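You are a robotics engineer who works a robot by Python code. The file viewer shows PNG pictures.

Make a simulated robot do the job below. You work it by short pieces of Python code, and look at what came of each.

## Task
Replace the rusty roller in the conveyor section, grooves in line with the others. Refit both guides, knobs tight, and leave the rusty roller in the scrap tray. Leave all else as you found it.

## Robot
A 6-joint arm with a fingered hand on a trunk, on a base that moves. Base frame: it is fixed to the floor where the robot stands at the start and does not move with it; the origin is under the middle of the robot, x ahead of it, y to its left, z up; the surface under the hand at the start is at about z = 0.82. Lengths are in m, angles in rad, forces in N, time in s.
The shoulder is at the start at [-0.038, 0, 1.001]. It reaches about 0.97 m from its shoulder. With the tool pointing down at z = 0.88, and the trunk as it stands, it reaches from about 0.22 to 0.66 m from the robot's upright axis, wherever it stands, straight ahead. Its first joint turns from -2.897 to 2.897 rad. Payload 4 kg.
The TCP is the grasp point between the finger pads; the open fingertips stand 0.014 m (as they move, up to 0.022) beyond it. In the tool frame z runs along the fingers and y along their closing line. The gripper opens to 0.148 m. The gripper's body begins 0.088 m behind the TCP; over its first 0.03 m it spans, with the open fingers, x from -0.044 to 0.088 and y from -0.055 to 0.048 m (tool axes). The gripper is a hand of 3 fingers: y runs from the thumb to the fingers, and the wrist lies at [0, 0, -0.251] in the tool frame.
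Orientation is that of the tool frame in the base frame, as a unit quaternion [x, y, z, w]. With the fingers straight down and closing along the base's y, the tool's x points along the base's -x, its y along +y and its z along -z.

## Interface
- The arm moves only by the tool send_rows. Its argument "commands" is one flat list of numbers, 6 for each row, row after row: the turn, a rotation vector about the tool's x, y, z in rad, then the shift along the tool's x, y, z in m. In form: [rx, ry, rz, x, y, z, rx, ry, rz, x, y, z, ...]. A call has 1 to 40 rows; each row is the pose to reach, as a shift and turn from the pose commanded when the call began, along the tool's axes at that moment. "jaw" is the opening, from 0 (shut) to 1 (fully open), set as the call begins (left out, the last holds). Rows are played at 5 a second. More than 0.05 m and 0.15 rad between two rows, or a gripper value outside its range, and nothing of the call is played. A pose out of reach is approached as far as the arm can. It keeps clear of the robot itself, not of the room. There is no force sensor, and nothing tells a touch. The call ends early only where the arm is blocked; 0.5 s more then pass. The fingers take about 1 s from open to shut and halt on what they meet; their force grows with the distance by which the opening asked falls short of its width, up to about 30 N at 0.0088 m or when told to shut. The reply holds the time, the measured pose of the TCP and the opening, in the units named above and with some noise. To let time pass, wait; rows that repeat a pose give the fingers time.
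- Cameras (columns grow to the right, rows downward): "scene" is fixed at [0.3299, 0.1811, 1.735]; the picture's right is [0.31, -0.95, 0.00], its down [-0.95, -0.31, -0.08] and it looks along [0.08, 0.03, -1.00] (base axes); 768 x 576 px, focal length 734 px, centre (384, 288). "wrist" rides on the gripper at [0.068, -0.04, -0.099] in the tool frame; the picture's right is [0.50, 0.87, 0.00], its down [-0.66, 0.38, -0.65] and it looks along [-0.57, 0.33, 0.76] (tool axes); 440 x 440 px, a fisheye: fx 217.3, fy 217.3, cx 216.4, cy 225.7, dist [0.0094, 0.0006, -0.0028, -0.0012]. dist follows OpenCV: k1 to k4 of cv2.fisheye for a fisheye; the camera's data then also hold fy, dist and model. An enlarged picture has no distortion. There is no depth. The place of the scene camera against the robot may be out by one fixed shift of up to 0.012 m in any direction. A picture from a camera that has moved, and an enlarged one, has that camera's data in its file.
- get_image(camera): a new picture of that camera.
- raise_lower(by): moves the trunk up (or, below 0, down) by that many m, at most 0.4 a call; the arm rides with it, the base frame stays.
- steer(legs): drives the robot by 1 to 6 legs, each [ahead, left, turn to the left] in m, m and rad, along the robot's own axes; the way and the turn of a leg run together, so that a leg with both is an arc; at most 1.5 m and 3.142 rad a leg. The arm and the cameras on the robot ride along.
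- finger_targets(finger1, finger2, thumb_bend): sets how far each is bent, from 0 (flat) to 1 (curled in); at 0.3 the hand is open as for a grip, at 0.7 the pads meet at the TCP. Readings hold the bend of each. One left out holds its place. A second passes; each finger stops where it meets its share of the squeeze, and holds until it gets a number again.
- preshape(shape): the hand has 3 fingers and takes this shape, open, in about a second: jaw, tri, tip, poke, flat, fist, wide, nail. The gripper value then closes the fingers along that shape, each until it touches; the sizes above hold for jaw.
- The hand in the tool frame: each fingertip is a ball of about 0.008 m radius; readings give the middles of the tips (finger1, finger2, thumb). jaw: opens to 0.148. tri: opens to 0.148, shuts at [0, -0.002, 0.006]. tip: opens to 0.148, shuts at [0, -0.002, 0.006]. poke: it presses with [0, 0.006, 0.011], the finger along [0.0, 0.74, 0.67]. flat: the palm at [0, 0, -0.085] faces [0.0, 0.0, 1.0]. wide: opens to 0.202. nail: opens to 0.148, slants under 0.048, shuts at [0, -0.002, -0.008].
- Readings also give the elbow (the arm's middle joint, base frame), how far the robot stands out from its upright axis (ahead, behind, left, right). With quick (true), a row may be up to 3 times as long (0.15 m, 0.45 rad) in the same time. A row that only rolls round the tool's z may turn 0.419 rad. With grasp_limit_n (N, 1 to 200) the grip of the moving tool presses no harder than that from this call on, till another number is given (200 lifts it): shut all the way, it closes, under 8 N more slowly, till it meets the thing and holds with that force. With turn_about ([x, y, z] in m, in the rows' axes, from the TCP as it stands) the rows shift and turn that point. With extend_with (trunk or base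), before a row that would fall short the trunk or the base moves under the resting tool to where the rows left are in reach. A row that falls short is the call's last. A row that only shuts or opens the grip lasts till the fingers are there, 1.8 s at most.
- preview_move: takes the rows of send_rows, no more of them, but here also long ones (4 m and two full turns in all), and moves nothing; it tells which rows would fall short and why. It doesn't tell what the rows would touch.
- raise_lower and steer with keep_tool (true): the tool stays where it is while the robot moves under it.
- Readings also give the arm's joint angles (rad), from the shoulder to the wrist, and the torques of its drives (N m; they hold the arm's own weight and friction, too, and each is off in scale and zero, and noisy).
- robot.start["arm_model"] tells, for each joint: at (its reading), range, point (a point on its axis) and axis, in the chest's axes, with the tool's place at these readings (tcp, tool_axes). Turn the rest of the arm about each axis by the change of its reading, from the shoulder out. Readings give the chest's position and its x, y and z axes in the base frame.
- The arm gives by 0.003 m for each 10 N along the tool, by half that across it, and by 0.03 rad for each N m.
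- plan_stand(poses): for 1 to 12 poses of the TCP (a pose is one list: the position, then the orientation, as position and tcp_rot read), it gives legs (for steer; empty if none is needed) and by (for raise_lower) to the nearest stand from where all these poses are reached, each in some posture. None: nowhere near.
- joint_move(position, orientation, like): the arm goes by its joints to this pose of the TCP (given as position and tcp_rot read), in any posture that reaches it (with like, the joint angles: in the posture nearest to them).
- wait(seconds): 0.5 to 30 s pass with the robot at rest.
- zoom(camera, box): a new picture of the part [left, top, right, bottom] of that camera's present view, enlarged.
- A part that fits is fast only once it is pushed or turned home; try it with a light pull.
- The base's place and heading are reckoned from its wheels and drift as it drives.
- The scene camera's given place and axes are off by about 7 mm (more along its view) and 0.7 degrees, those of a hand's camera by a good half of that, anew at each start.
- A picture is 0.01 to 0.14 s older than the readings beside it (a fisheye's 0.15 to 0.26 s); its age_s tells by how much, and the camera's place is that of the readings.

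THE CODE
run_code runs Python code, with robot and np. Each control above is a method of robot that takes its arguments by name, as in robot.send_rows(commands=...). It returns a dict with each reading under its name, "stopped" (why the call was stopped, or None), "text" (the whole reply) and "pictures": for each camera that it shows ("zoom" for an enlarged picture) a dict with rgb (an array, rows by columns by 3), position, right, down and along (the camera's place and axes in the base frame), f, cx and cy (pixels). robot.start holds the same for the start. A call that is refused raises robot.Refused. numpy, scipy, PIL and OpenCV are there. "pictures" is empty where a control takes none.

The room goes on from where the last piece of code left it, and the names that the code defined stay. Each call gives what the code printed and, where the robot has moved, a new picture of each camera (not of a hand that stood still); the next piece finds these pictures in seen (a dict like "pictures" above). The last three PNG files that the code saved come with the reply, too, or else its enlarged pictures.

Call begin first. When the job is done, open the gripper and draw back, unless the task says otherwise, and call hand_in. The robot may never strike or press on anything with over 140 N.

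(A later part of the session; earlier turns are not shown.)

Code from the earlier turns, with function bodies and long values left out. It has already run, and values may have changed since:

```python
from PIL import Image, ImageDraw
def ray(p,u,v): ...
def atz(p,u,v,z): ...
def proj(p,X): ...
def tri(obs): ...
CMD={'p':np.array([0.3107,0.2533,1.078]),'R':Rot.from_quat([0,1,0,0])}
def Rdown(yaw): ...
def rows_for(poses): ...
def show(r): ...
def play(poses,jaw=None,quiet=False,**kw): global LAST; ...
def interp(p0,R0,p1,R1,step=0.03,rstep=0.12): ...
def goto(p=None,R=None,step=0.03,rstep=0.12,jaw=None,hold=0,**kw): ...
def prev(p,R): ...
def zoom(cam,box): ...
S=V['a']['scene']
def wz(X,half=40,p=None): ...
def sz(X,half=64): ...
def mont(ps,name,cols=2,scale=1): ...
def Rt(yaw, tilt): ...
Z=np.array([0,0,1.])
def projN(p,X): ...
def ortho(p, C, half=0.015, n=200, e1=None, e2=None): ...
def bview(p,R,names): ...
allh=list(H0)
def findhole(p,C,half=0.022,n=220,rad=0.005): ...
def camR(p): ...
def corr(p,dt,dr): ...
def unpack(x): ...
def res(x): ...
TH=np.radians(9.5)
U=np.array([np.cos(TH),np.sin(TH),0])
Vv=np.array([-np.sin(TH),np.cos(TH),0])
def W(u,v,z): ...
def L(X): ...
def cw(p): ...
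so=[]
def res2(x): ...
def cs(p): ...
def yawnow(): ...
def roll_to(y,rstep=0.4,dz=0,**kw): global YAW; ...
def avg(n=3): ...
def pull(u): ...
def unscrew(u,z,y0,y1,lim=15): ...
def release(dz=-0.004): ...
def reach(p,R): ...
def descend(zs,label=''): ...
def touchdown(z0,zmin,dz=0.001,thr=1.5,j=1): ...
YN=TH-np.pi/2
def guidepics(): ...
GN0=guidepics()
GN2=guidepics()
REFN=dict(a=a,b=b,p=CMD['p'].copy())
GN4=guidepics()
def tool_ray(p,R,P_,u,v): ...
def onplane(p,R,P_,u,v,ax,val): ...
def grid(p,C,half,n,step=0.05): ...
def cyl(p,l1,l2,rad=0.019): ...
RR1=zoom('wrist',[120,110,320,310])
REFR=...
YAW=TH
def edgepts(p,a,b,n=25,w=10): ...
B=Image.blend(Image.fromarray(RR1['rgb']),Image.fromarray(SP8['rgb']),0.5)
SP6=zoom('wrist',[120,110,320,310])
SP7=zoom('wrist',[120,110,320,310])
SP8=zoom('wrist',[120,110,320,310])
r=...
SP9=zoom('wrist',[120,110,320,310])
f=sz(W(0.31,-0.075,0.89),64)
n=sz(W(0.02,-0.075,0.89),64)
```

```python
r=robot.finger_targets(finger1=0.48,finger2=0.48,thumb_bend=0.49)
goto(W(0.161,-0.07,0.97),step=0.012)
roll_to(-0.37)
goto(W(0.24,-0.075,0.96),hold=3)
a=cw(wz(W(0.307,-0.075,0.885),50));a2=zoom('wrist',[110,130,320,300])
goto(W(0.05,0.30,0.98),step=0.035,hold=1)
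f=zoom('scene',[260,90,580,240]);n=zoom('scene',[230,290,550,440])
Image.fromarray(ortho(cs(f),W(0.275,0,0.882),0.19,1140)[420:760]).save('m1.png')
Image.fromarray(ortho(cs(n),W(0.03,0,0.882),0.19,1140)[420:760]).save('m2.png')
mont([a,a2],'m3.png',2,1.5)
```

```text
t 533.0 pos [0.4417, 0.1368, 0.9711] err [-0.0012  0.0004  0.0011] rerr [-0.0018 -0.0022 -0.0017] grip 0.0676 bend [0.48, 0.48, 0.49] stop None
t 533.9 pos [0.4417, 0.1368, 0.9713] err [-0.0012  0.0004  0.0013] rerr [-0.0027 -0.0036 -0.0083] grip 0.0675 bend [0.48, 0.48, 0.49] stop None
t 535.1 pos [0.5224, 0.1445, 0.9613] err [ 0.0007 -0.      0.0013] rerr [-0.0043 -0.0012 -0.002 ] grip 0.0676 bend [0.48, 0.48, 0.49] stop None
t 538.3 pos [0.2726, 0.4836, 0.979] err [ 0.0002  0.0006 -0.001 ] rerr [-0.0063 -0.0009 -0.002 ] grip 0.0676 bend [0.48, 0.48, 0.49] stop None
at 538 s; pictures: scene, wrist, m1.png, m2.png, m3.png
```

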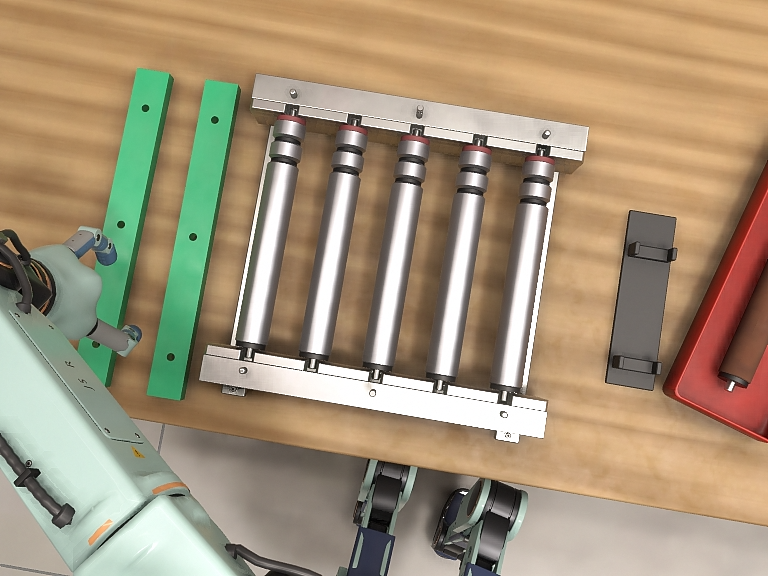

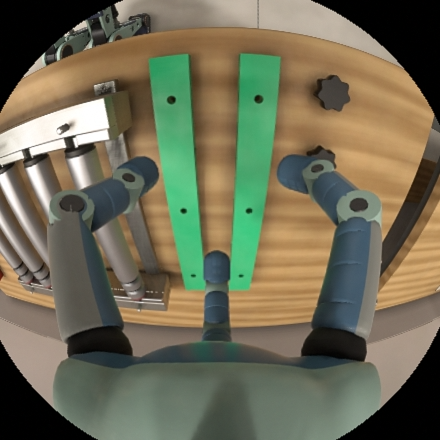

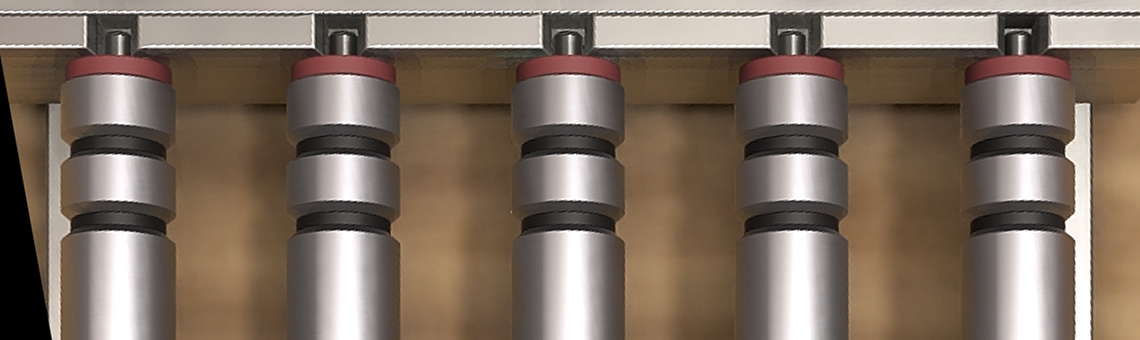

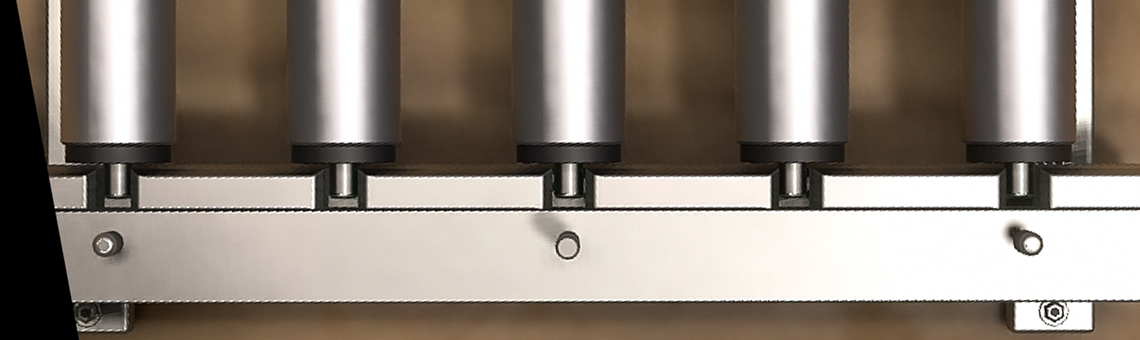

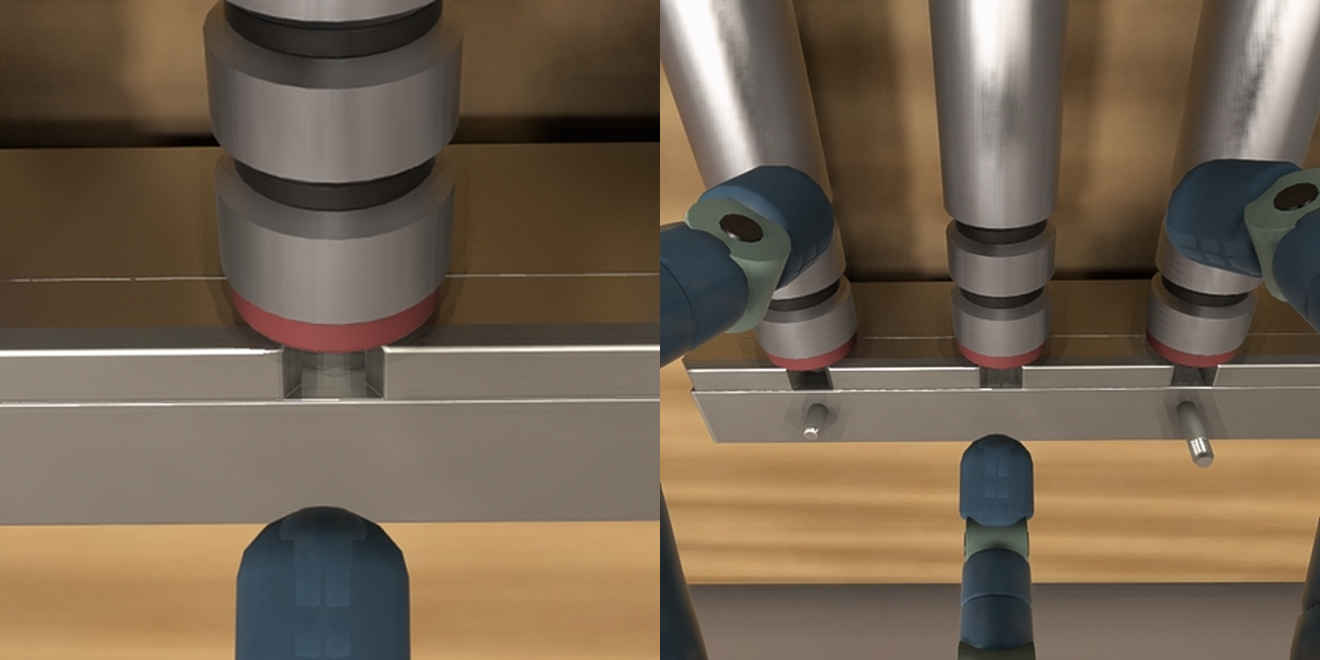

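```python
def holes_scene(A,B,z):
    zs=[sz(np.r_[X[:2],z],64) for X in(A,B)];out=[]
    for X,p in zip((A,B),zs):
        Y,s,I=findhole(cs(p),np.r_[X[:2],z],half=0.014,n=200);out.append((Y,s,I))
    o=cs(S)['position'];d=np.linalg.norm(out[0][0]-out[1][0]);k=HD/d
    Q=[o+(x[0]-o)*k for x in out]
    return Q,[x[1] for x in out],[x[2] for x in out]
# reference hole positions as the scene camera saw them at the start
HR={n:atz(cs(p),*uv,0.9105) for n,(X,p,uv) in zip(allh,so[:4])}
print({n:L(x) for n,x in HR.items()});HD=(np.linalg.norm(HR['nL']-HR['nR'])+np.linalg.norm(HR['fL']-HR['fR']))/2;print(HD)
for v in(0.25,0.345):
    Q,s,I=holes_scene(W(0.30,v,0),W(0.0,v,0),0.84);print([L(q) for q in Q],s)
goto(W(0.15,0.2445,0.96),step=0.03)
roll_to(TH-np.pi)
r=goto(W(0.15,0.2445,0.87),step=0.015,hold=1)
o=descend([0.85,0.8375])
G=guidepics();mont([GN0['c'],GN4['c'],G['c'],GN0['e'],GN4['e'],G['e']],'m1.png',3)
```

```text
{'nL': array([-0.0003,  0.1509,  0.9105]), 'nR': array([-0.0001, -0.1504,  0.9105]), 'fL': array([0.3285, 0.1508, 0.9105]), 'fR': array([ 0.3285, -0.1498,  0.9105])}
0.30093313689333306
[array([0.2979, 0.2538, 0.839 ]), array([-0.003 ,  0.2528,  0.839 ])] [np.float32(0.694929), np.float32(0.7690634)]
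[array([0.2986, 0.3431, 0.8384]), array([-0.0023,  0.3467,  0.8384])] [np.float32(0.6186676), np.float32(0.4751534)]
t 539.5 pos [0.3805, 0.4457, 0.9596] err [ 0.0003  0.0009 -0.0004] rerr [-0.0039  0.0007 -0.002 ] grip 0.0676 bend [0.48, 0.48, 0.49] stop None
t 541.3 pos [0.3808, 0.4453, 0.9599] err [ 0.0006  0.0005 -0.0001] rerr [-0.0023  0.0038 -0.0057] grip 0.0676 bend [0.48, 0.48, 0.49] stop None
t 543.1 pos [0.3799, 0.444, 0.8696] err [-0.0003 -0.0008 -0.0004] rerr [-0.0023  0.0038 -0.0037] grip 0.0676 bend [0.48, 0.48, 0.49] stop None
z 0.8500 err [ 0.0011 -0.0006  0.0007] tq [ -3.3  -22.02  -0.54  -7.36  -0.07  -0.03   0.02]
z 0.8375 err [ 0.      0.0005 -0.0006] tq [ -3.18 -22.42  -0.26  -7.51  -0.1   -0.06   0.01]
at 547 s; pictures: scene, wrist, m1.png
```

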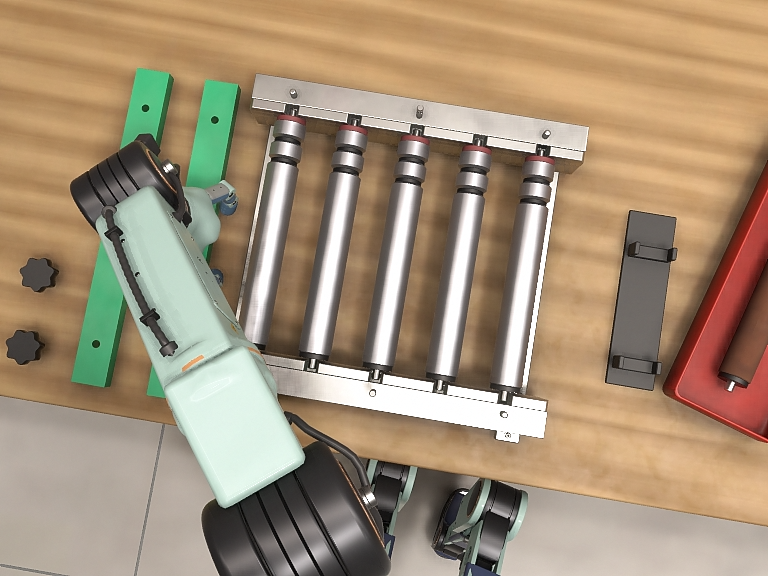

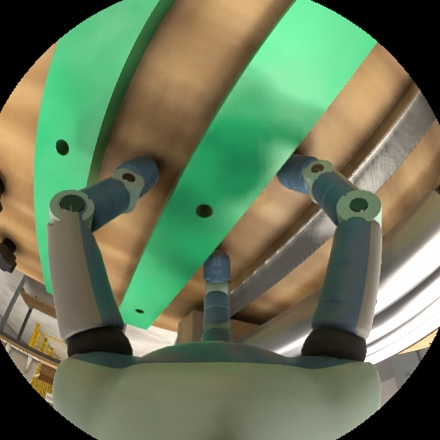

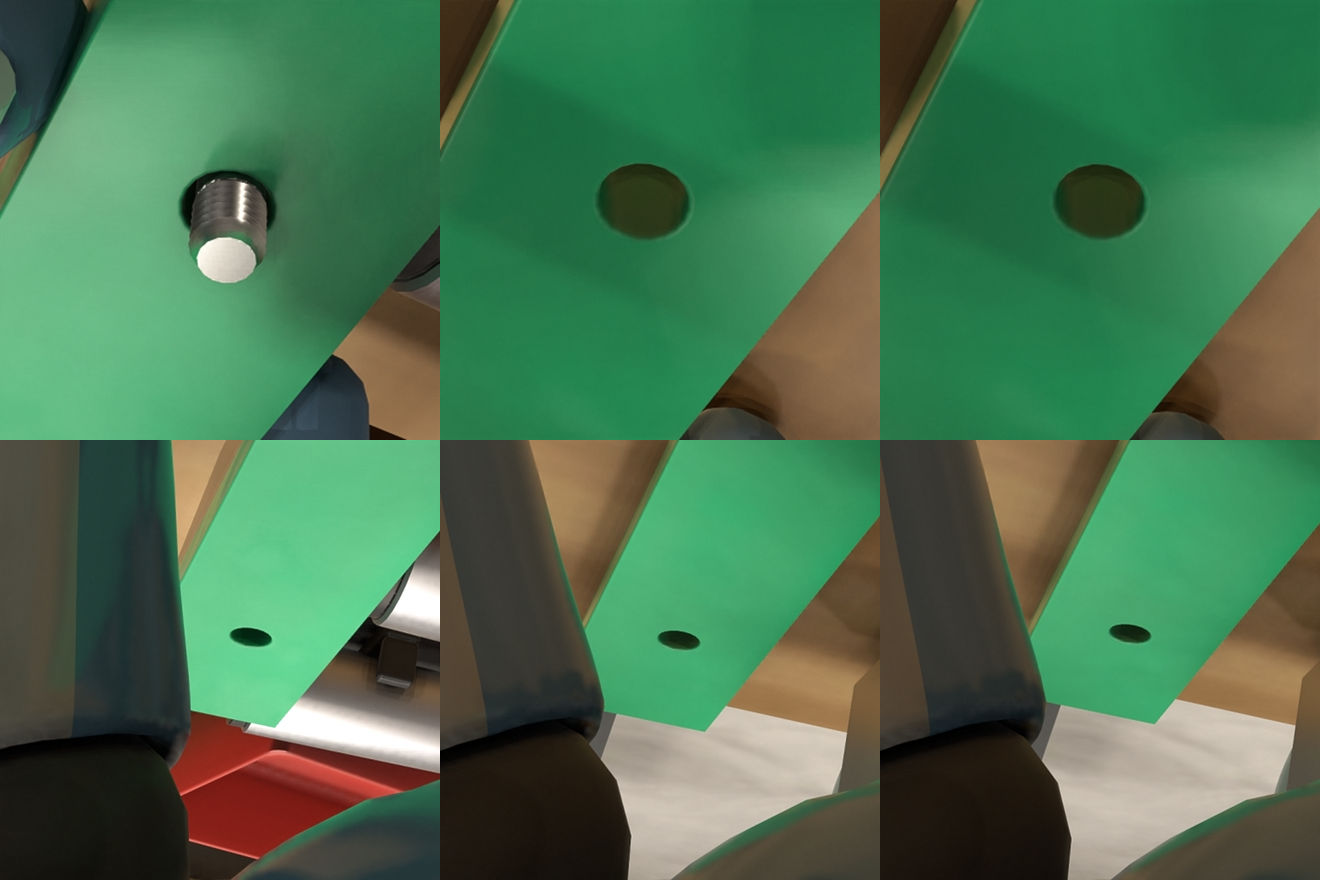

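```python
r=robot.finger_targets(finger1=0.53,finger2=0.53,thumb_bend=0.53);print(r['bend'],r['fingertips'],r['joint torques'],L(r['position']))
r=robot.finger_targets(finger1=0.54,finger2=0.54,thumb_bend=0.58);print(r['bend'],r['fingertips'],r['joint torques'],L(r['position']))
r=robot.finger_targets(thumb_bend=0.605);print(r['bend'],r['fingertips'],r['joint torques'],L(r['position']))
r=goto(CMD['p']+Z*0.012,step=0.003,hold=2);print(r['fingertips'],r['joint torques'])
G1=guidepics()
r=robot.wait(seconds=8);print(r['fingertips'],r['joint torques'])
G2=guidepics()
mont([GN2['c'],G1['c'],G2['c'],GN2['e'],G1['e'],G2['e']],'m1.png',3)
```

```text
[0.53, 0.54, 0.53] [[0.0339, 0.0204, 0.0059], [-0.0309, 0.0195, 0.0058], [-0.0001, -0.0394, 0.0058]] [-3.55, -22.06, -0.3, -7.59, 0.04, -0.21, -0.01] [0.15   0.2449 0.837 ]
[0.53, 0.53, 0.57] [[0.0333, 0.0207, 0.0057], [-0.0324, 0.0206, 0.0067], [0.0002, -0.032, 0.0057]] [-3.35, -22.14, -0.47, -7.32, -0.22, -0.02, 0.0] [0.1502 0.2455 0.8369]
[0.53, 0.53, 0.57] [[0.0333, 0.0207, 0.0057], [-0.0324, 0.0206, 0.0067], [0.0002, -0.032, 0.0057]] [-4.03, -21.87, -0.51, -7.42, 0.03, -0.18, -0.02] [0.1502 0.2448 0.837 ]
t 551.8 pos [0.3806, 0.4454, 0.8492] err [ 0.0004  0.0006 -0.0003] rerr [-0.0023  0.0038 -0.0037] grip 0.0467 bend [0.53, 0.53, 0.58] stop None
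[[0.0327, 0.0234, 0.0055], [-0.0331, 0.0224, 0.0064], [-0.0005, -0.029, 0.0062]] [-3.25, -23.35, -0.4, -8.43, -0.09, 0.04, 0.0]
[[0.0327, 0.0234, 0.0055], [-0.0331, 0.0224, 0.0064], [-0.0005, -0.029, 0.0062]] [-3.57, -23.92, -0.39, -8.78, -0.1, -0.01, 0.01]
at 560 s; pictures: scene, wrist, m1.png
```

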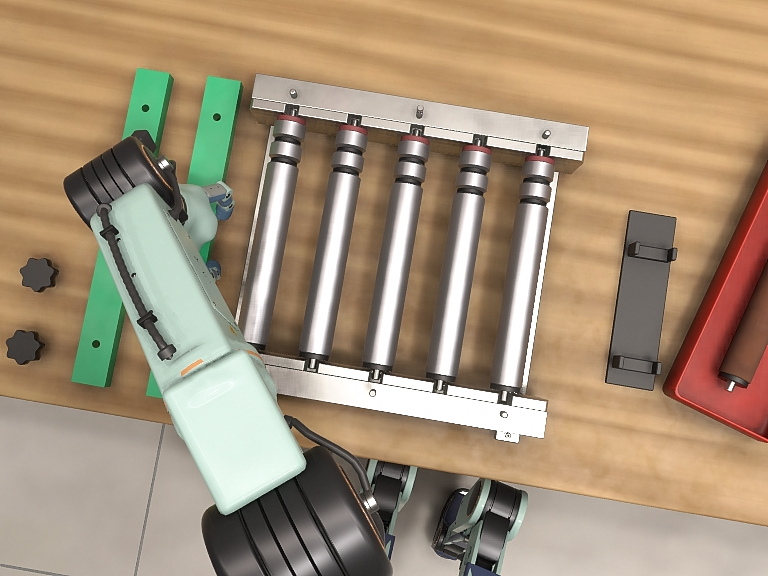

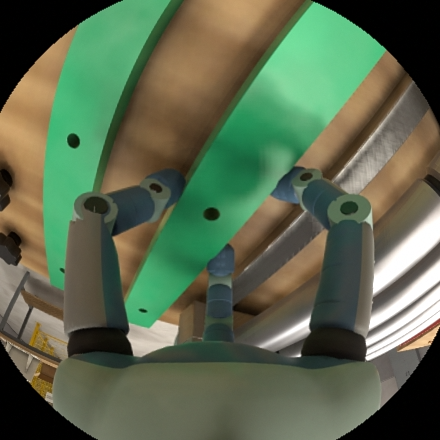

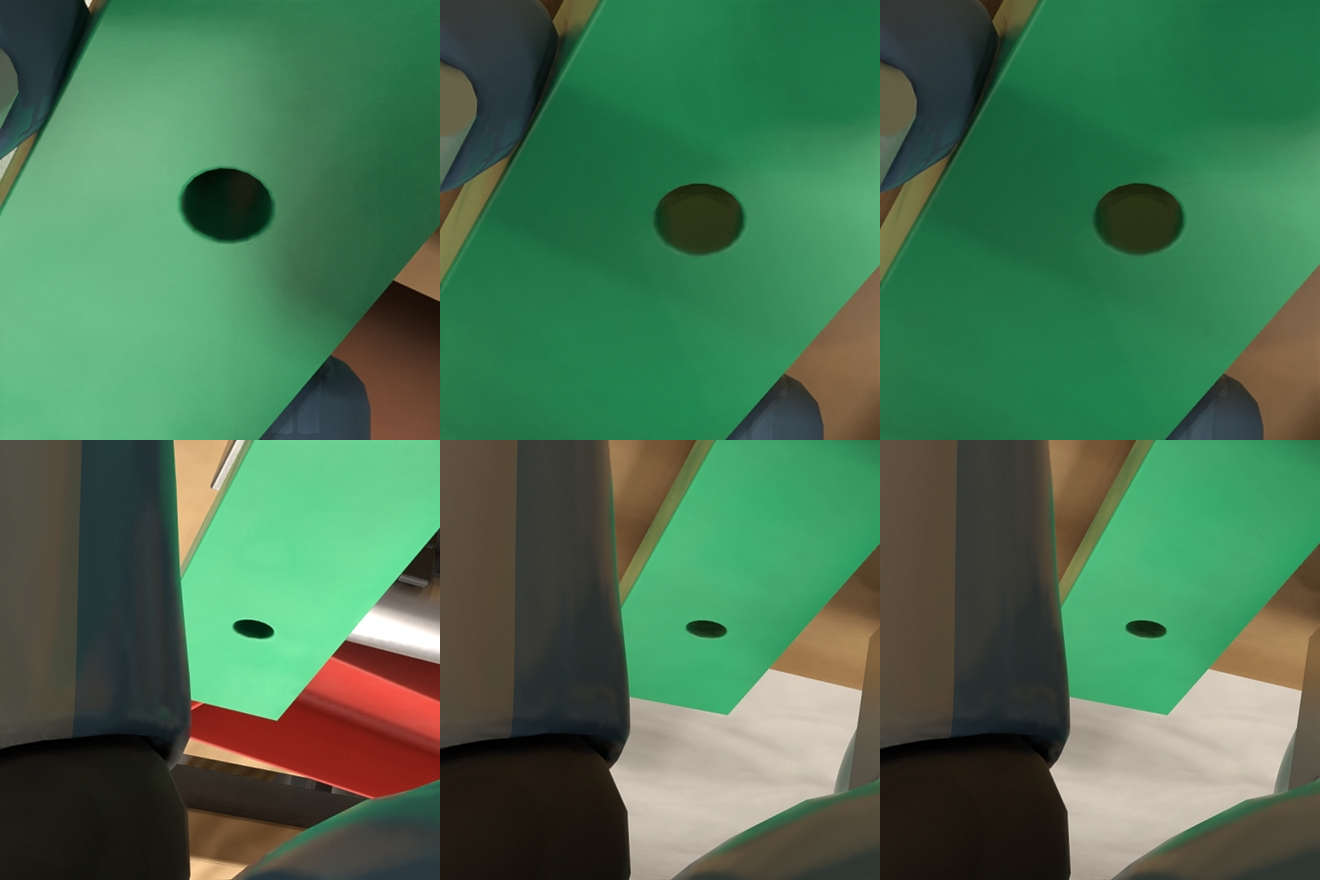

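```python
goto(W(0.15,0.2445,0.965),step=0.012)
goto(W(0.13,0.15,0.965),step=0.02)
roll_to(YN,rstep=0.12)
goto(W(0.003,0,0.965),step=0.02)
r=goto(W(0.003,0,0.948),step=0.005,hold=3);print(r['fingertips'],r['joint torques'])
def gmeas(side,dz=0.002):
    a,b=HR[side+'L'],HR[side+'R'];Q,s,I=holes_scene(a,b,CMD['p'][2]+dz)
    c=(Q[0]+Q[1])/2-(a+b)/2;d=Q[0]-Q[1];d0=a-b
    dy=np.arctan2(d[1],d[0])-np.arctan2(d0[1],d0[0])
    print('du %.4f dv %.4f ztop %.4f dyaw %.4f'%(c@U,c@Vv,(Q[0][2]),dy),np.round(s,2))
    return c*[1,1,0],dy,I
c,dy,I=gmeas('n')
G3=guidepics();mont([G2['c'],G3['c'],G2['e'],G3['e']],'m1.png',4,0.7);mont(I,'m2.png')
for nm,g in(('ref',REFN),):
    Q=[findhole(cs(g[k]),np.r_[HR[n][:2],0.957])[0] for k,n in(('a','nL'),('b','nR'))];print([L(q) for q in Q],np.linalg.norm(Q[0]-Q[1]))
```

```text
t 562.2 pos [0.3803, 0.4447, 0.9659] err [ 0.0001 -0.0001  0.0009] rerr [-0.0023  0.0038 -0.0037] grip 0.0467 bend [0.53, 0.53, 0.58] stop None
t 563.5 pos [0.3755, 0.348, 0.9642] err [-0.0006 -0.0003 -0.0008] rerr [-0.0002  0.002  -0.0017] grip 0.0467 bend [0.53, 0.53, 0.58] stop None
t 566.6 pos [0.3762, 0.3469, 0.9659] err [ 0.0001 -0.0014  0.0009] rerr [ 0.0031 -0.0026 -0.0045] grip 0.0463 bend [0.53, 0.53, 0.59] stop None
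t 569.1 pos [0.2757, 0.1791, 0.9644] err [ 0.0001 -0.0003 -0.0006] rerr [ 0.0018 -0.0041 -0.0073] grip 0.0462 bend [0.53, 0.53, 0.59] stop None
t 570.6 pos [0.2763, 0.1799, 0.9482] err [0.0007 0.0005 0.0002] rerr [-0.0015  0.0013 -0.0001] grip 0.0462 bend [0.53, 0.53, 0.59] stop None
[[0.0318, 0.023, 0.0054], [-0.0337, 0.0218, 0.0066], [-0.0004, -0.0307, 0.0064]] [-0.7, -11.13, -0.19, -7.54, -0.07, 0.04, 0.01]
du -0.0019 dv -0.0013 ztop 0.9495 dyaw -0.0026 [0.49 0.42]
[array([-0.0023,  0.1499,  0.957 ]), array([-0.0002, -0.151 ,  0.957 ])] 0.30087683410299887
at 571 s; pictures: scene, wrist, m1.png, m2.png
```

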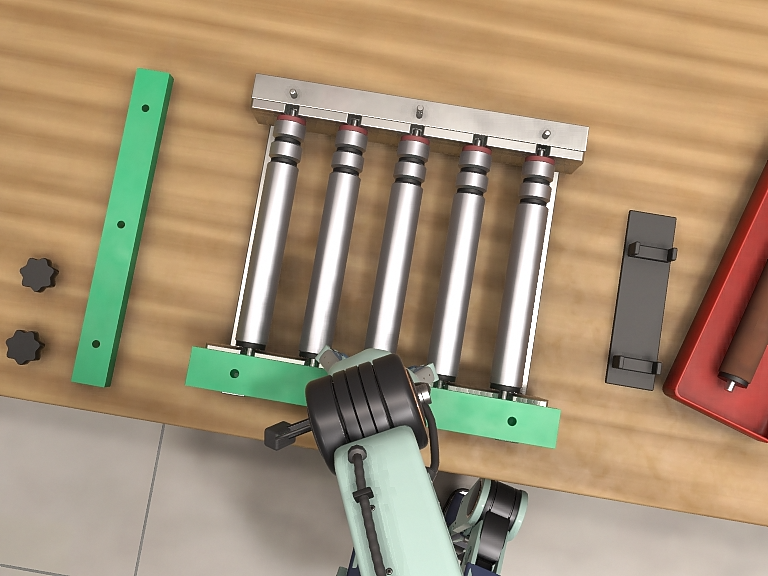

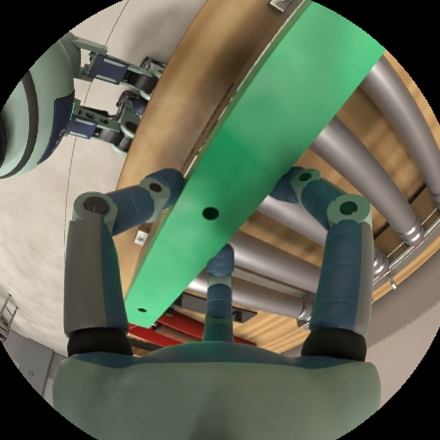

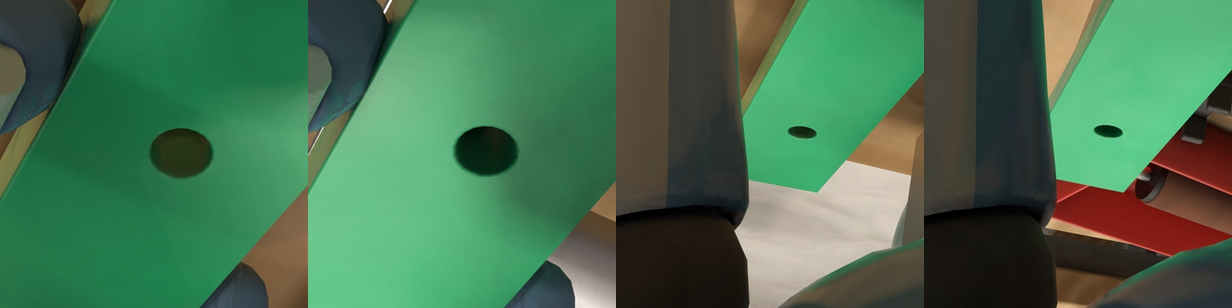

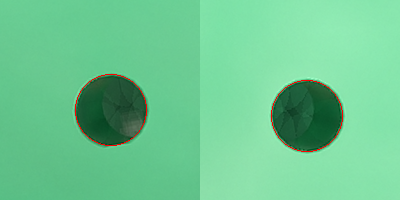

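```python
def gcorr(c,dy,z=None,g=1.0):
    global YAW
    YAW-=g*dy;p=CMD['p']-g*c
    if z is not None:p[2]=z
    return goto(p,Rdown(YAW),step=0.003,hold=3,quiet=True)
gcorr(c,dy,0.944);c,dy,I=gmeas('n')
def insert(zs,thr=1.3):
    base=None
    for z in zs:
        o=descend([z])[0]
        if base is None: base=o[2].copy()
        if o[2][3]-base[3]>thr and o[1][2]>0.0008:
            print('resisted at',z);return False
    return True
if np.linalg.norm(c)>0.0007: gcorr(c,dy,g=0.7);c,dy,I=gmeas('n')
ok=insert([0.943,0.941,0.939,0.937,0.934,0.930])
c,dy,I=gmeas('n');G4=guidepics();mont([G4['c']]+I,'m1.png',3)
```

```text
du -0.0003 dv 0.0001 ztop 0.9459 dyaw -0.0026 [0.44 0.45]
z 0.9430 err [-0.0001 -0.0003 -0.001 ] tq [ -0.68 -10.6   -0.17  -7.8   -0.08   0.    -0.04]
z 0.9410 err [-0.0008 -0.0003  0.0005] tq [ -0.62 -10.83  -0.29  -7.8   -0.08   0.02   0.04]
z 0.9390 err [ 0.0004 -0.0003 -0.0004] tq [ -1.12 -10.6   -0.54  -7.82  -0.04  -0.02  -0.01]
z 0.9370 err [ 0.0005 -0.0002  0.    ] tq [ -0.64 -10.81  -0.08  -8.04  -0.05   0.06  -0.  ]
z 0.9340 err [-0.0001  0.0001 -0.0006] tq [ -0.75 -10.86  -0.3   -8.07  -0.06   0.    -0.  ]
z 0.9300 err [0.0005 0.     0.0003] tq [ -0.99 -10.7   -0.24  -8.1   -0.08  -0.02  -0.02]
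du -0.0004 dv 0.0004 ztop 0.9322 dyaw -0.0026 [0.54 0.58]
at 578 s; pictures: scene, wrist, m1.png
```

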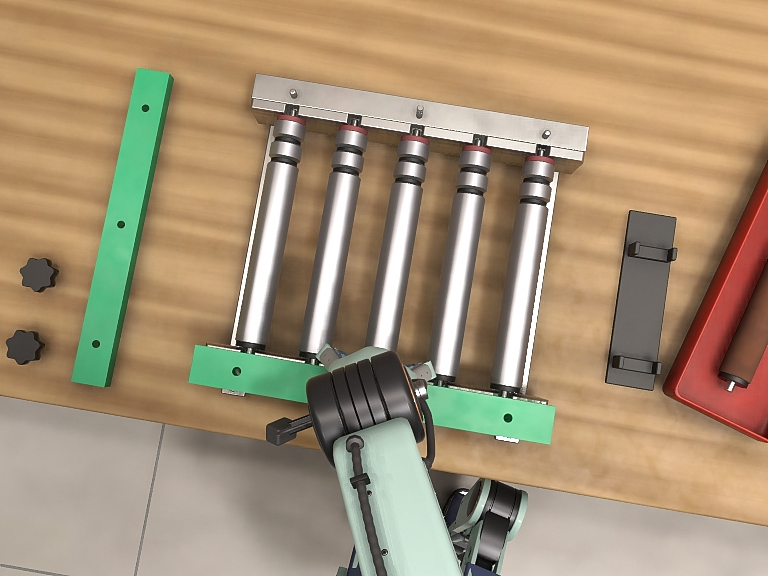

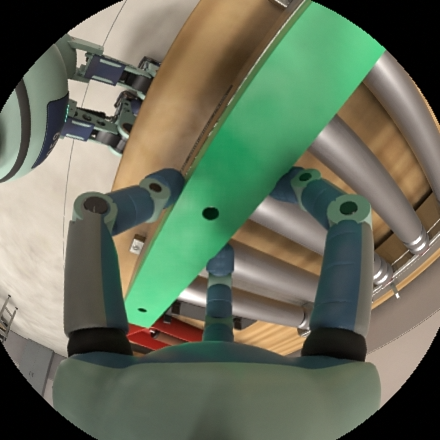

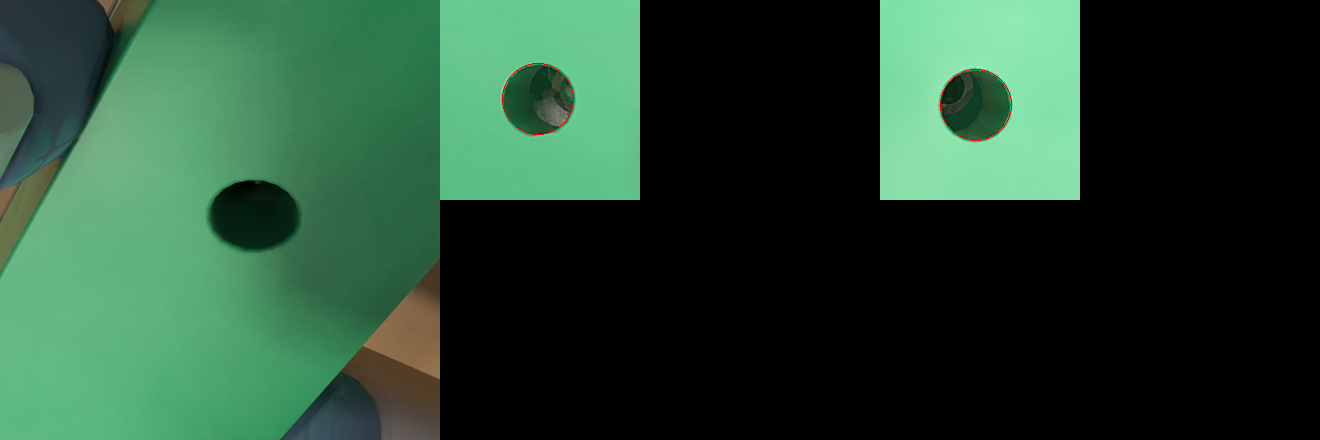

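```python
ok=insert([0.927,0.924,0.921,0.918,0.915,0.912,0.910,0.909,0.908,0.907],thr=1.0)
c,dy,I=gmeas('n');G4=guidepics();mont([G4['c']]+I,'m1.png',3)
```

```text
z 0.9270 err [0.0002 0.0003 0.0008] tq [ -0.87 -11.35  -0.35  -7.86  -0.06   0.     0.01]
z 0.9240 err [ 0.0003  0.0002 -0.0007] tq [ -0.74 -11.29  -0.64  -7.64   0.     0.04  -0.07]
z 0.9210 err [0.0002 0.0001 0.0008] tq [ -0.7  -11.18  -0.09  -7.54  -0.04  -0.02   0.03]
z 0.9180 err [ 0.0017  0.0006 -0.0007] tq [ -1.14 -11.44  -0.54  -7.45  -0.05   0.01   0.04]
z 0.9150 err [0.0007 0.001  0.0009] tq [ -0.71 -11.01  -0.4   -7.6    0.05   0.14  -0.02]
z 0.9120 err [-0.0001  0.0006  0.0006] tq [ -1.17 -11.16  -0.66  -7.41  -0.06   0.06   0.04]
z 0.9100 err [ 0.0003 -0.001   0.0006] tq [ -1.08 -11.11  -0.38  -7.35  -0.     0.04   0.02]
z 0.9090 err [-0.0001 -0.0002  0.0013] tq [ -0.96 -10.2   -0.26  -6.38  -0.07  -0.     0.02]
resisted at 0.909
du -0.0004 dv 0.0004 ztop 0.9116 dyaw -0.0019 [0.67 0.59]
at 586 s; pictures: scene, wrist, m1.png
```

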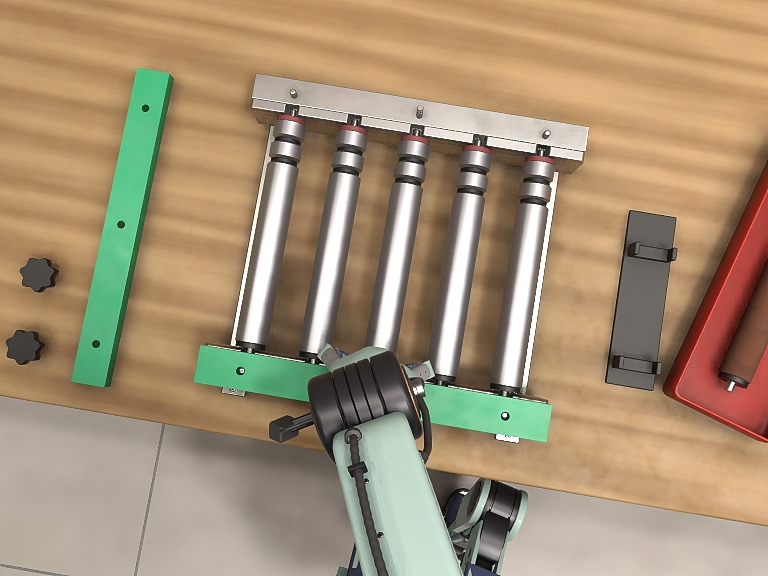

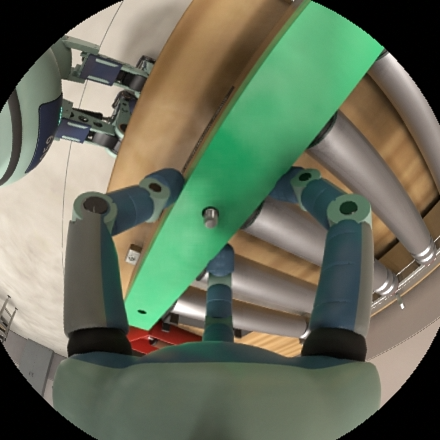

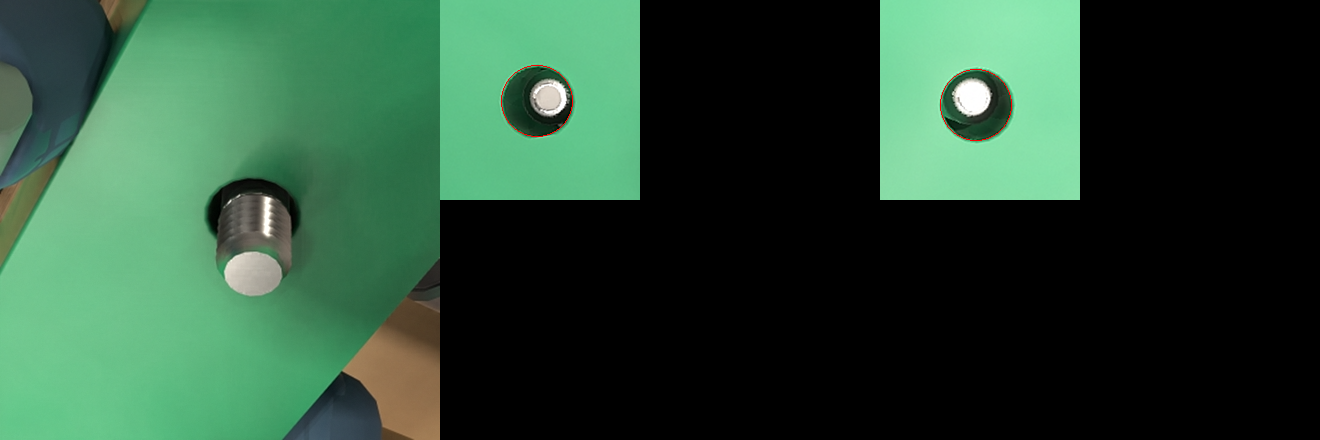

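```python
r=robot.finger_targets(finger1=0.47,finger2=0.47,thumb_bend=0.50);print(r['fingertips'])
goto(CMD['p']+Z*0.06,step=0.01)
c,dy,I=gmeas('n',dz=0.9105-CMD['p'][2])
goto(W(0.12,0.2,0.97),step=0.03)
roll_to(TH-0.013)
r=robot.finger_targets(finger1=0.48,finger2=0.48,thumb_bend=0.49)
goto(W(0.15,0.32,0.95),step=0.03)
r=goto(W(0.1505,0.3515,0.87),step=0.015,hold=1)
o=descend([0.85,0.8375])
G=guidepics();mont([GN0['c'],G['c'],GN0['e'],G['e']],'m1.png',4,0.7)
```

```text
[[0.0431, 0.0256, 0.0064], [-0.0435, 0.0261, 0.0064], [-0.0008, -0.0452, 0.0061]]
t 589.3 pos [0.2773, 0.1811, 0.9697] err [0.0001 0.0001 0.0007] rerr [-0.0015  0.0013 -0.0027] grip 0.0684 bend [0.47, 0.47, 0.5] stop None
du -0.0007 dv 0.0004 ztop 0.9116 dyaw 0.0001 [0.64 0.6 ]
t 591.3 pos [0.3572, 0.397, 0.9697] err [-0.0007  0.001  -0.0003] rerr [-0.0031  0.0026 -0.0027] grip 0.0683 bend [0.47, 0.47, 0.5] stop None
t 592.7 pos [0.3575, 0.3975, 0.9696] err [-0.0004  0.0015 -0.0004] rerr [ 0.002   0.0002 -0.0006] grip 0.0683 bend [0.47, 0.47, 0.5] stop None
t 595.1 pos [0.3684, 0.5197, 0.9501] err [0.0007 0.0004 0.0001] rerr [-0.0002  0.002  -0.0006] grip 0.0683 bend [0.48, 0.48, 0.49] stop None
t 596.7 pos [0.3629, 0.5502, 0.8706] err [-0.0001 -0.0002  0.0006] rerr [ 0.0018  0.0021 -0.0006] grip 0.0683 bend [0.48, 0.48, 0.49] stop None
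z 0.8500 err [0.0004 0.0005 0.0003] tq [ -3.68 -24.42  -0.42  -7.72  -0.06  -0.    -0.  ]
z 0.8375 err [ 0.0014  0.0002 -0.0007] tq [ -3.92 -24.9   -0.14  -7.94  -0.04   0.    -0.02]
at 601 s; pictures: scene, wrist, m1.png
```

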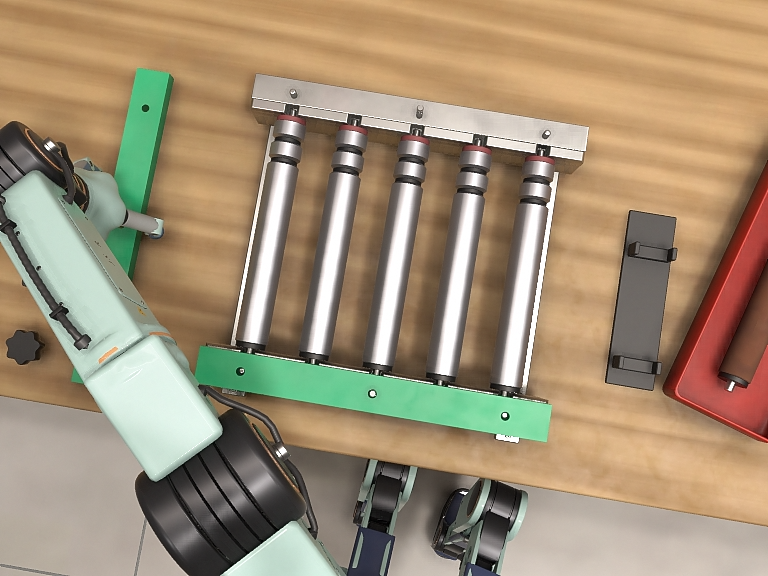

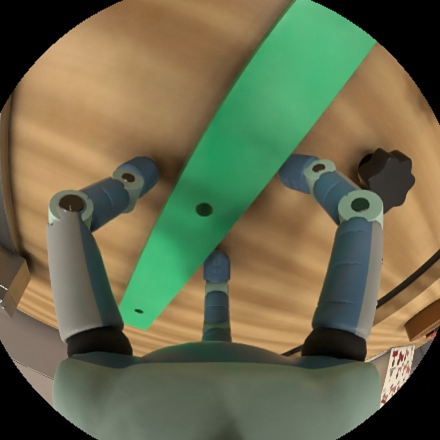

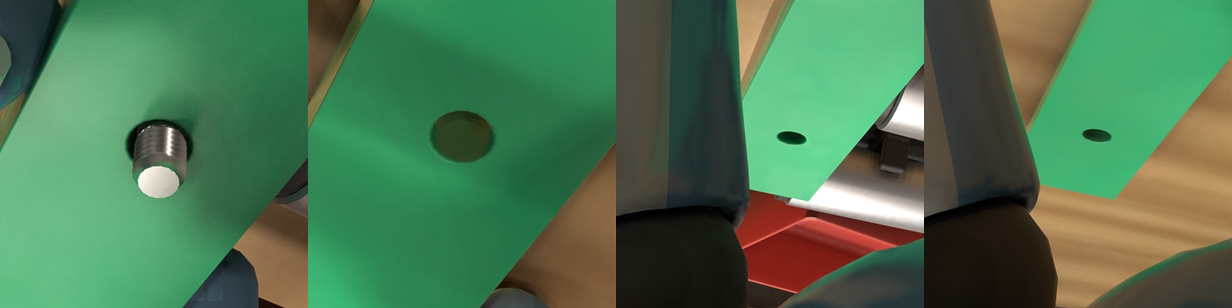

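```python
goto(W(0.1495,0.351,0.8372),hold=1)
r=robot.finger_targets(finger1=0.53,finger2=0.53,thumb_bend=0.53);print(r['bend'],r['fingertips'],r['joint torques'],L(r['position']))
r=robot.finger_targets(finger1=0.54,finger2=0.54,thumb_bend=0.58);print(r['bend'],r['fingertips'],r['joint torques'],L(r['position']))
r=robot.finger_targets(thumb_bend=0.605);print(r['bend'],r['fingertips'],r['joint torques'],L(r['position']))
r=goto(CMD['p']+Z*0.012,step=0.003,hold=2);print(r['fingertips'],r['joint torques'])
G1=guidepics()
r=robot.wait(seconds=5);print(r['fingertips'],r['joint torques'])
G2=guidepics()
mont([G3['c'],G1['c'],G2['c'],G3['e'],G1['e'],G2['e']],'m1.png',3)
```

```text
t 601.5 pos [0.3625, 0.5496, 0.8395] err [ 0.0004 -0.0002  0.0023] rerr [ 0.0018  0.0021 -0.0006] grip 0.0683 bend [0.48, 0.48, 0.49] stop None
[0.54, 0.54, 0.53] [[0.0326, 0.0187, 0.0059], [-0.0324, 0.0193, 0.0048], [0.0004, -0.0397, 0.0059]] [-3.72, -25.01, -0.42, -7.63, -0.19, 0.21, 0.05] [0.1498 0.3511 0.8394]
[0.54, 0.54, 0.56] [[0.0328, 0.0189, 0.0058], [-0.0324, 0.0199, 0.0056], [-0.0001, -0.0335, 0.0054]] [-3.92, -25.85, -0.41, -8.04, -0.23, 0.04, 0.01] [0.1495 0.351  0.8376]
[0.54, 0.53, 0.61] [[0.032, 0.0198, 0.0053], [-0.0335, 0.0185, 0.0078], [0.0001, -0.0329, 0.0102]] [-3.21, -21.51, -0.49, -6.35, -0.2, 0.34, 0.06] [0.1508 0.352  0.8393]
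t 606.4 pos [0.3632, 0.5496, 0.8488] err [ 0.0011 -0.0002 -0.0004] rerr [ 0.0038  0.0023 -0.0006] grip 0.0475 bend [0.54, 0.54, 0.61] stop None
[[0.0323, 0.0191, 0.0053], [-0.0347, 0.0182, 0.0052], [-0.0005, -0.0355, 0.0102]] [-4.42, -26.28, -0.38, -8.91, -0.15, 0.07, -0.01]
[[0.0323, 0.0191, 0.0053], [-0.0347, 0.0182, 0.0052], [-0.0005, -0.0355, 0.0102]] [-4.27, -26.49, -0.85, -8.95, 0.01, 0.11, -0.06]
at 611 s; pictures: scene, wrist, m1.png
```

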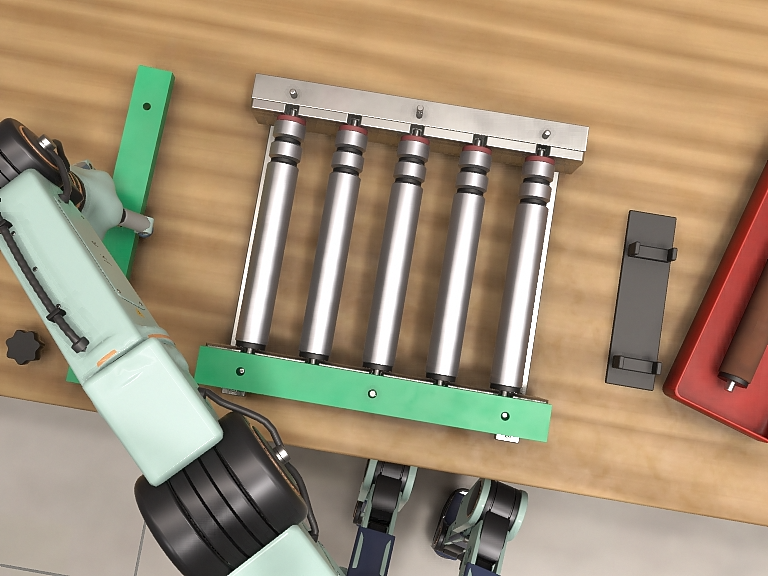

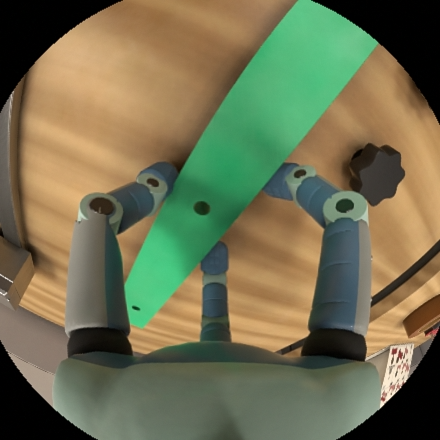

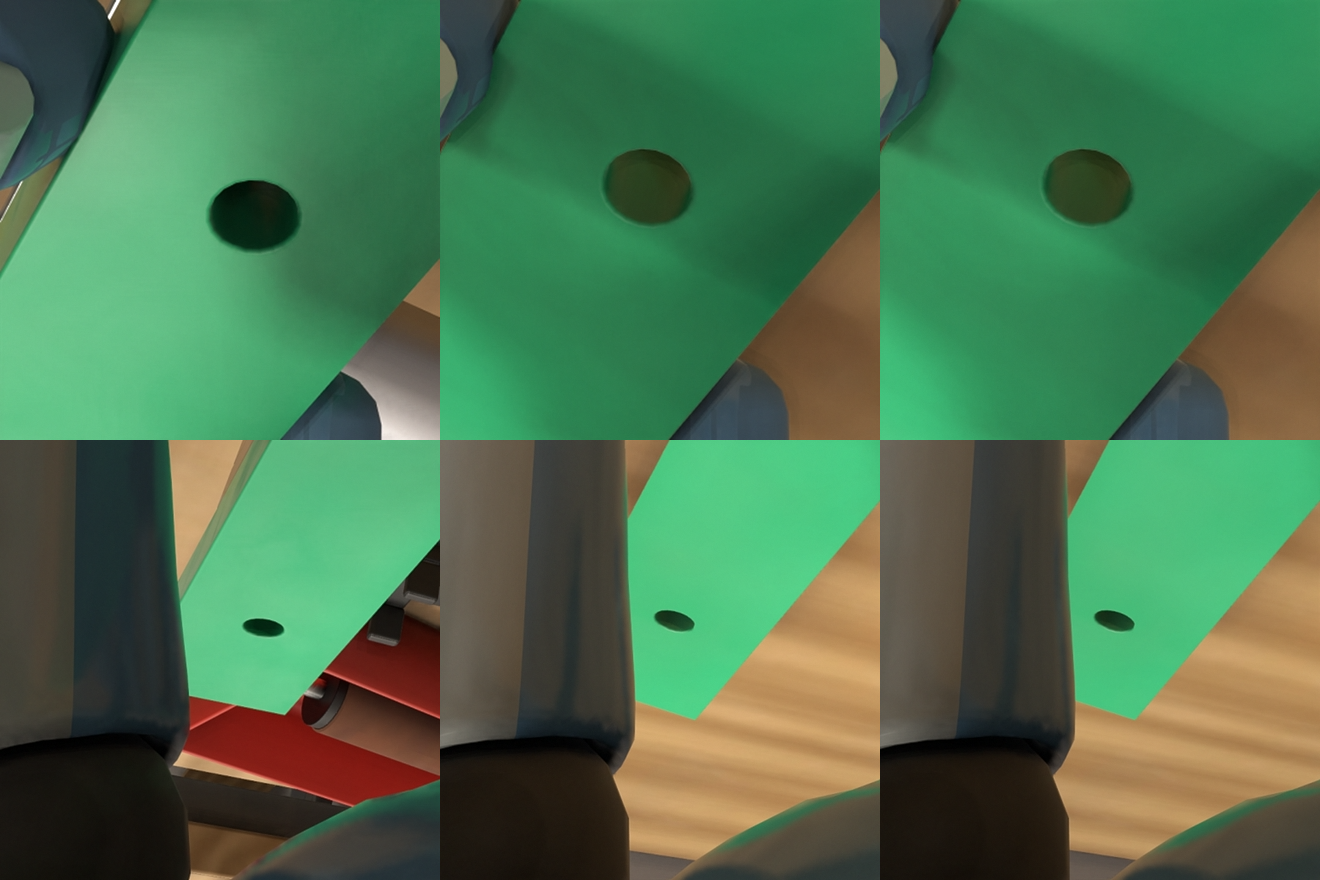

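```python
o=descend([0.843,0.840])
r=robot.finger_targets(finger1=0.52,finger2=0.52,thumb_bend=0.55);r=robot.finger_targets(finger1=0.49,finger2=0.49,thumb_bend=0.50);print(r['fingertips'])
goto(W(0.1495,0.350,0.8372),hold=2)
G0=guidepics()
r=robot.finger_targets(finger1=0.53,finger2=0.53,thumb_bend=0.53);print(r['bend'],r['fingertips'],r['joint torques'],L(r['position']))
r=robot.finger_targets(finger1=0.54,finger2=0.54,thumb_bend=0.585);print(r['bend'],r['fingertips'],r['joint torques'],L(r['position']))
r=goto(CMD['p']+Z*0.012,step=0.003,hold=2);print(r['fingertips'],r['joint torques'])
G1=guidepics()
r=robot.wait(seconds=10);print(r['fingertips'],r['joint torques'])
G2=guidepics()
mont([G0['c'],G1['c'],G2['c'],G0['e'],G1['e'],G2['e']],'m1.png',3)
```

```text
z 0.8430 err [0.0019 0.0007 0.0001] tq [ -4.27 -26.6   -0.32  -8.76  -0.11   0.04   0.02]
z 0.8400 err [0.0007 0.0007 0.001 ] tq [ -3.84 -24.62  -0.46  -8.12  -0.2    0.2    0.04]
[[0.0411, 0.0236, 0.0048], [-0.0407, 0.0239, 0.0056], [-0.0002, -0.0446, 0.0065]]
t 616.6 pos [0.3618, 0.5477, 0.8369] err [-0.0005 -0.0011 -0.0003] rerr [ 0.0018  0.0021 -0.0006] grip 0.0646 bend [0.49, 0.49, 0.5] stop None
[0.51, 0.53, 0.53] [[0.0387, 0.0198, 0.0054], [-0.0352, 0.0202, 0.0068], [-0.0001, -0.0396, 0.0055]] [-4.01, -25.05, -0.53, -7.7, -0.06, -0.04, -0.07] [0.1489 0.3488 0.8369]
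[0.54, 0.54, 0.56] [[0.0315, 0.0183, 0.0064], [-0.0342, 0.0177, 0.0056], [-0.0002, -0.0343, 0.0062]] [-3.33, -24.84, -0.56, -7.52, -0.22, 0.08, 0.0] [0.1487 0.3493 0.8368]
t 620.5 pos [0.3619, 0.5484, 0.8494] err [-0.0004 -0.0004  0.0002] rerr [ 0.004   0.0003 -0.0026] grip 0.0474 bend [0.54, 0.54, 0.56] stop None
[[0.0315, 0.0183, 0.0064], [-0.0346, 0.0167, 0.0059], [-0.0002, -0.0343, 0.0062]] [-3.95, -26.61, -0.44, -8.93, -0.11, 0.01, 0.02]
[[0.0315, 0.0183, 0.0064], [-0.0346, 0.0167, 0.0059], [-0.0004, -0.0351, 0.0059]] [-4.36, -26.48, -0.52, -8.99, -0.06, 0.05, 0.0]
at 631 s; pictures: scene, wrist, m1.png
```

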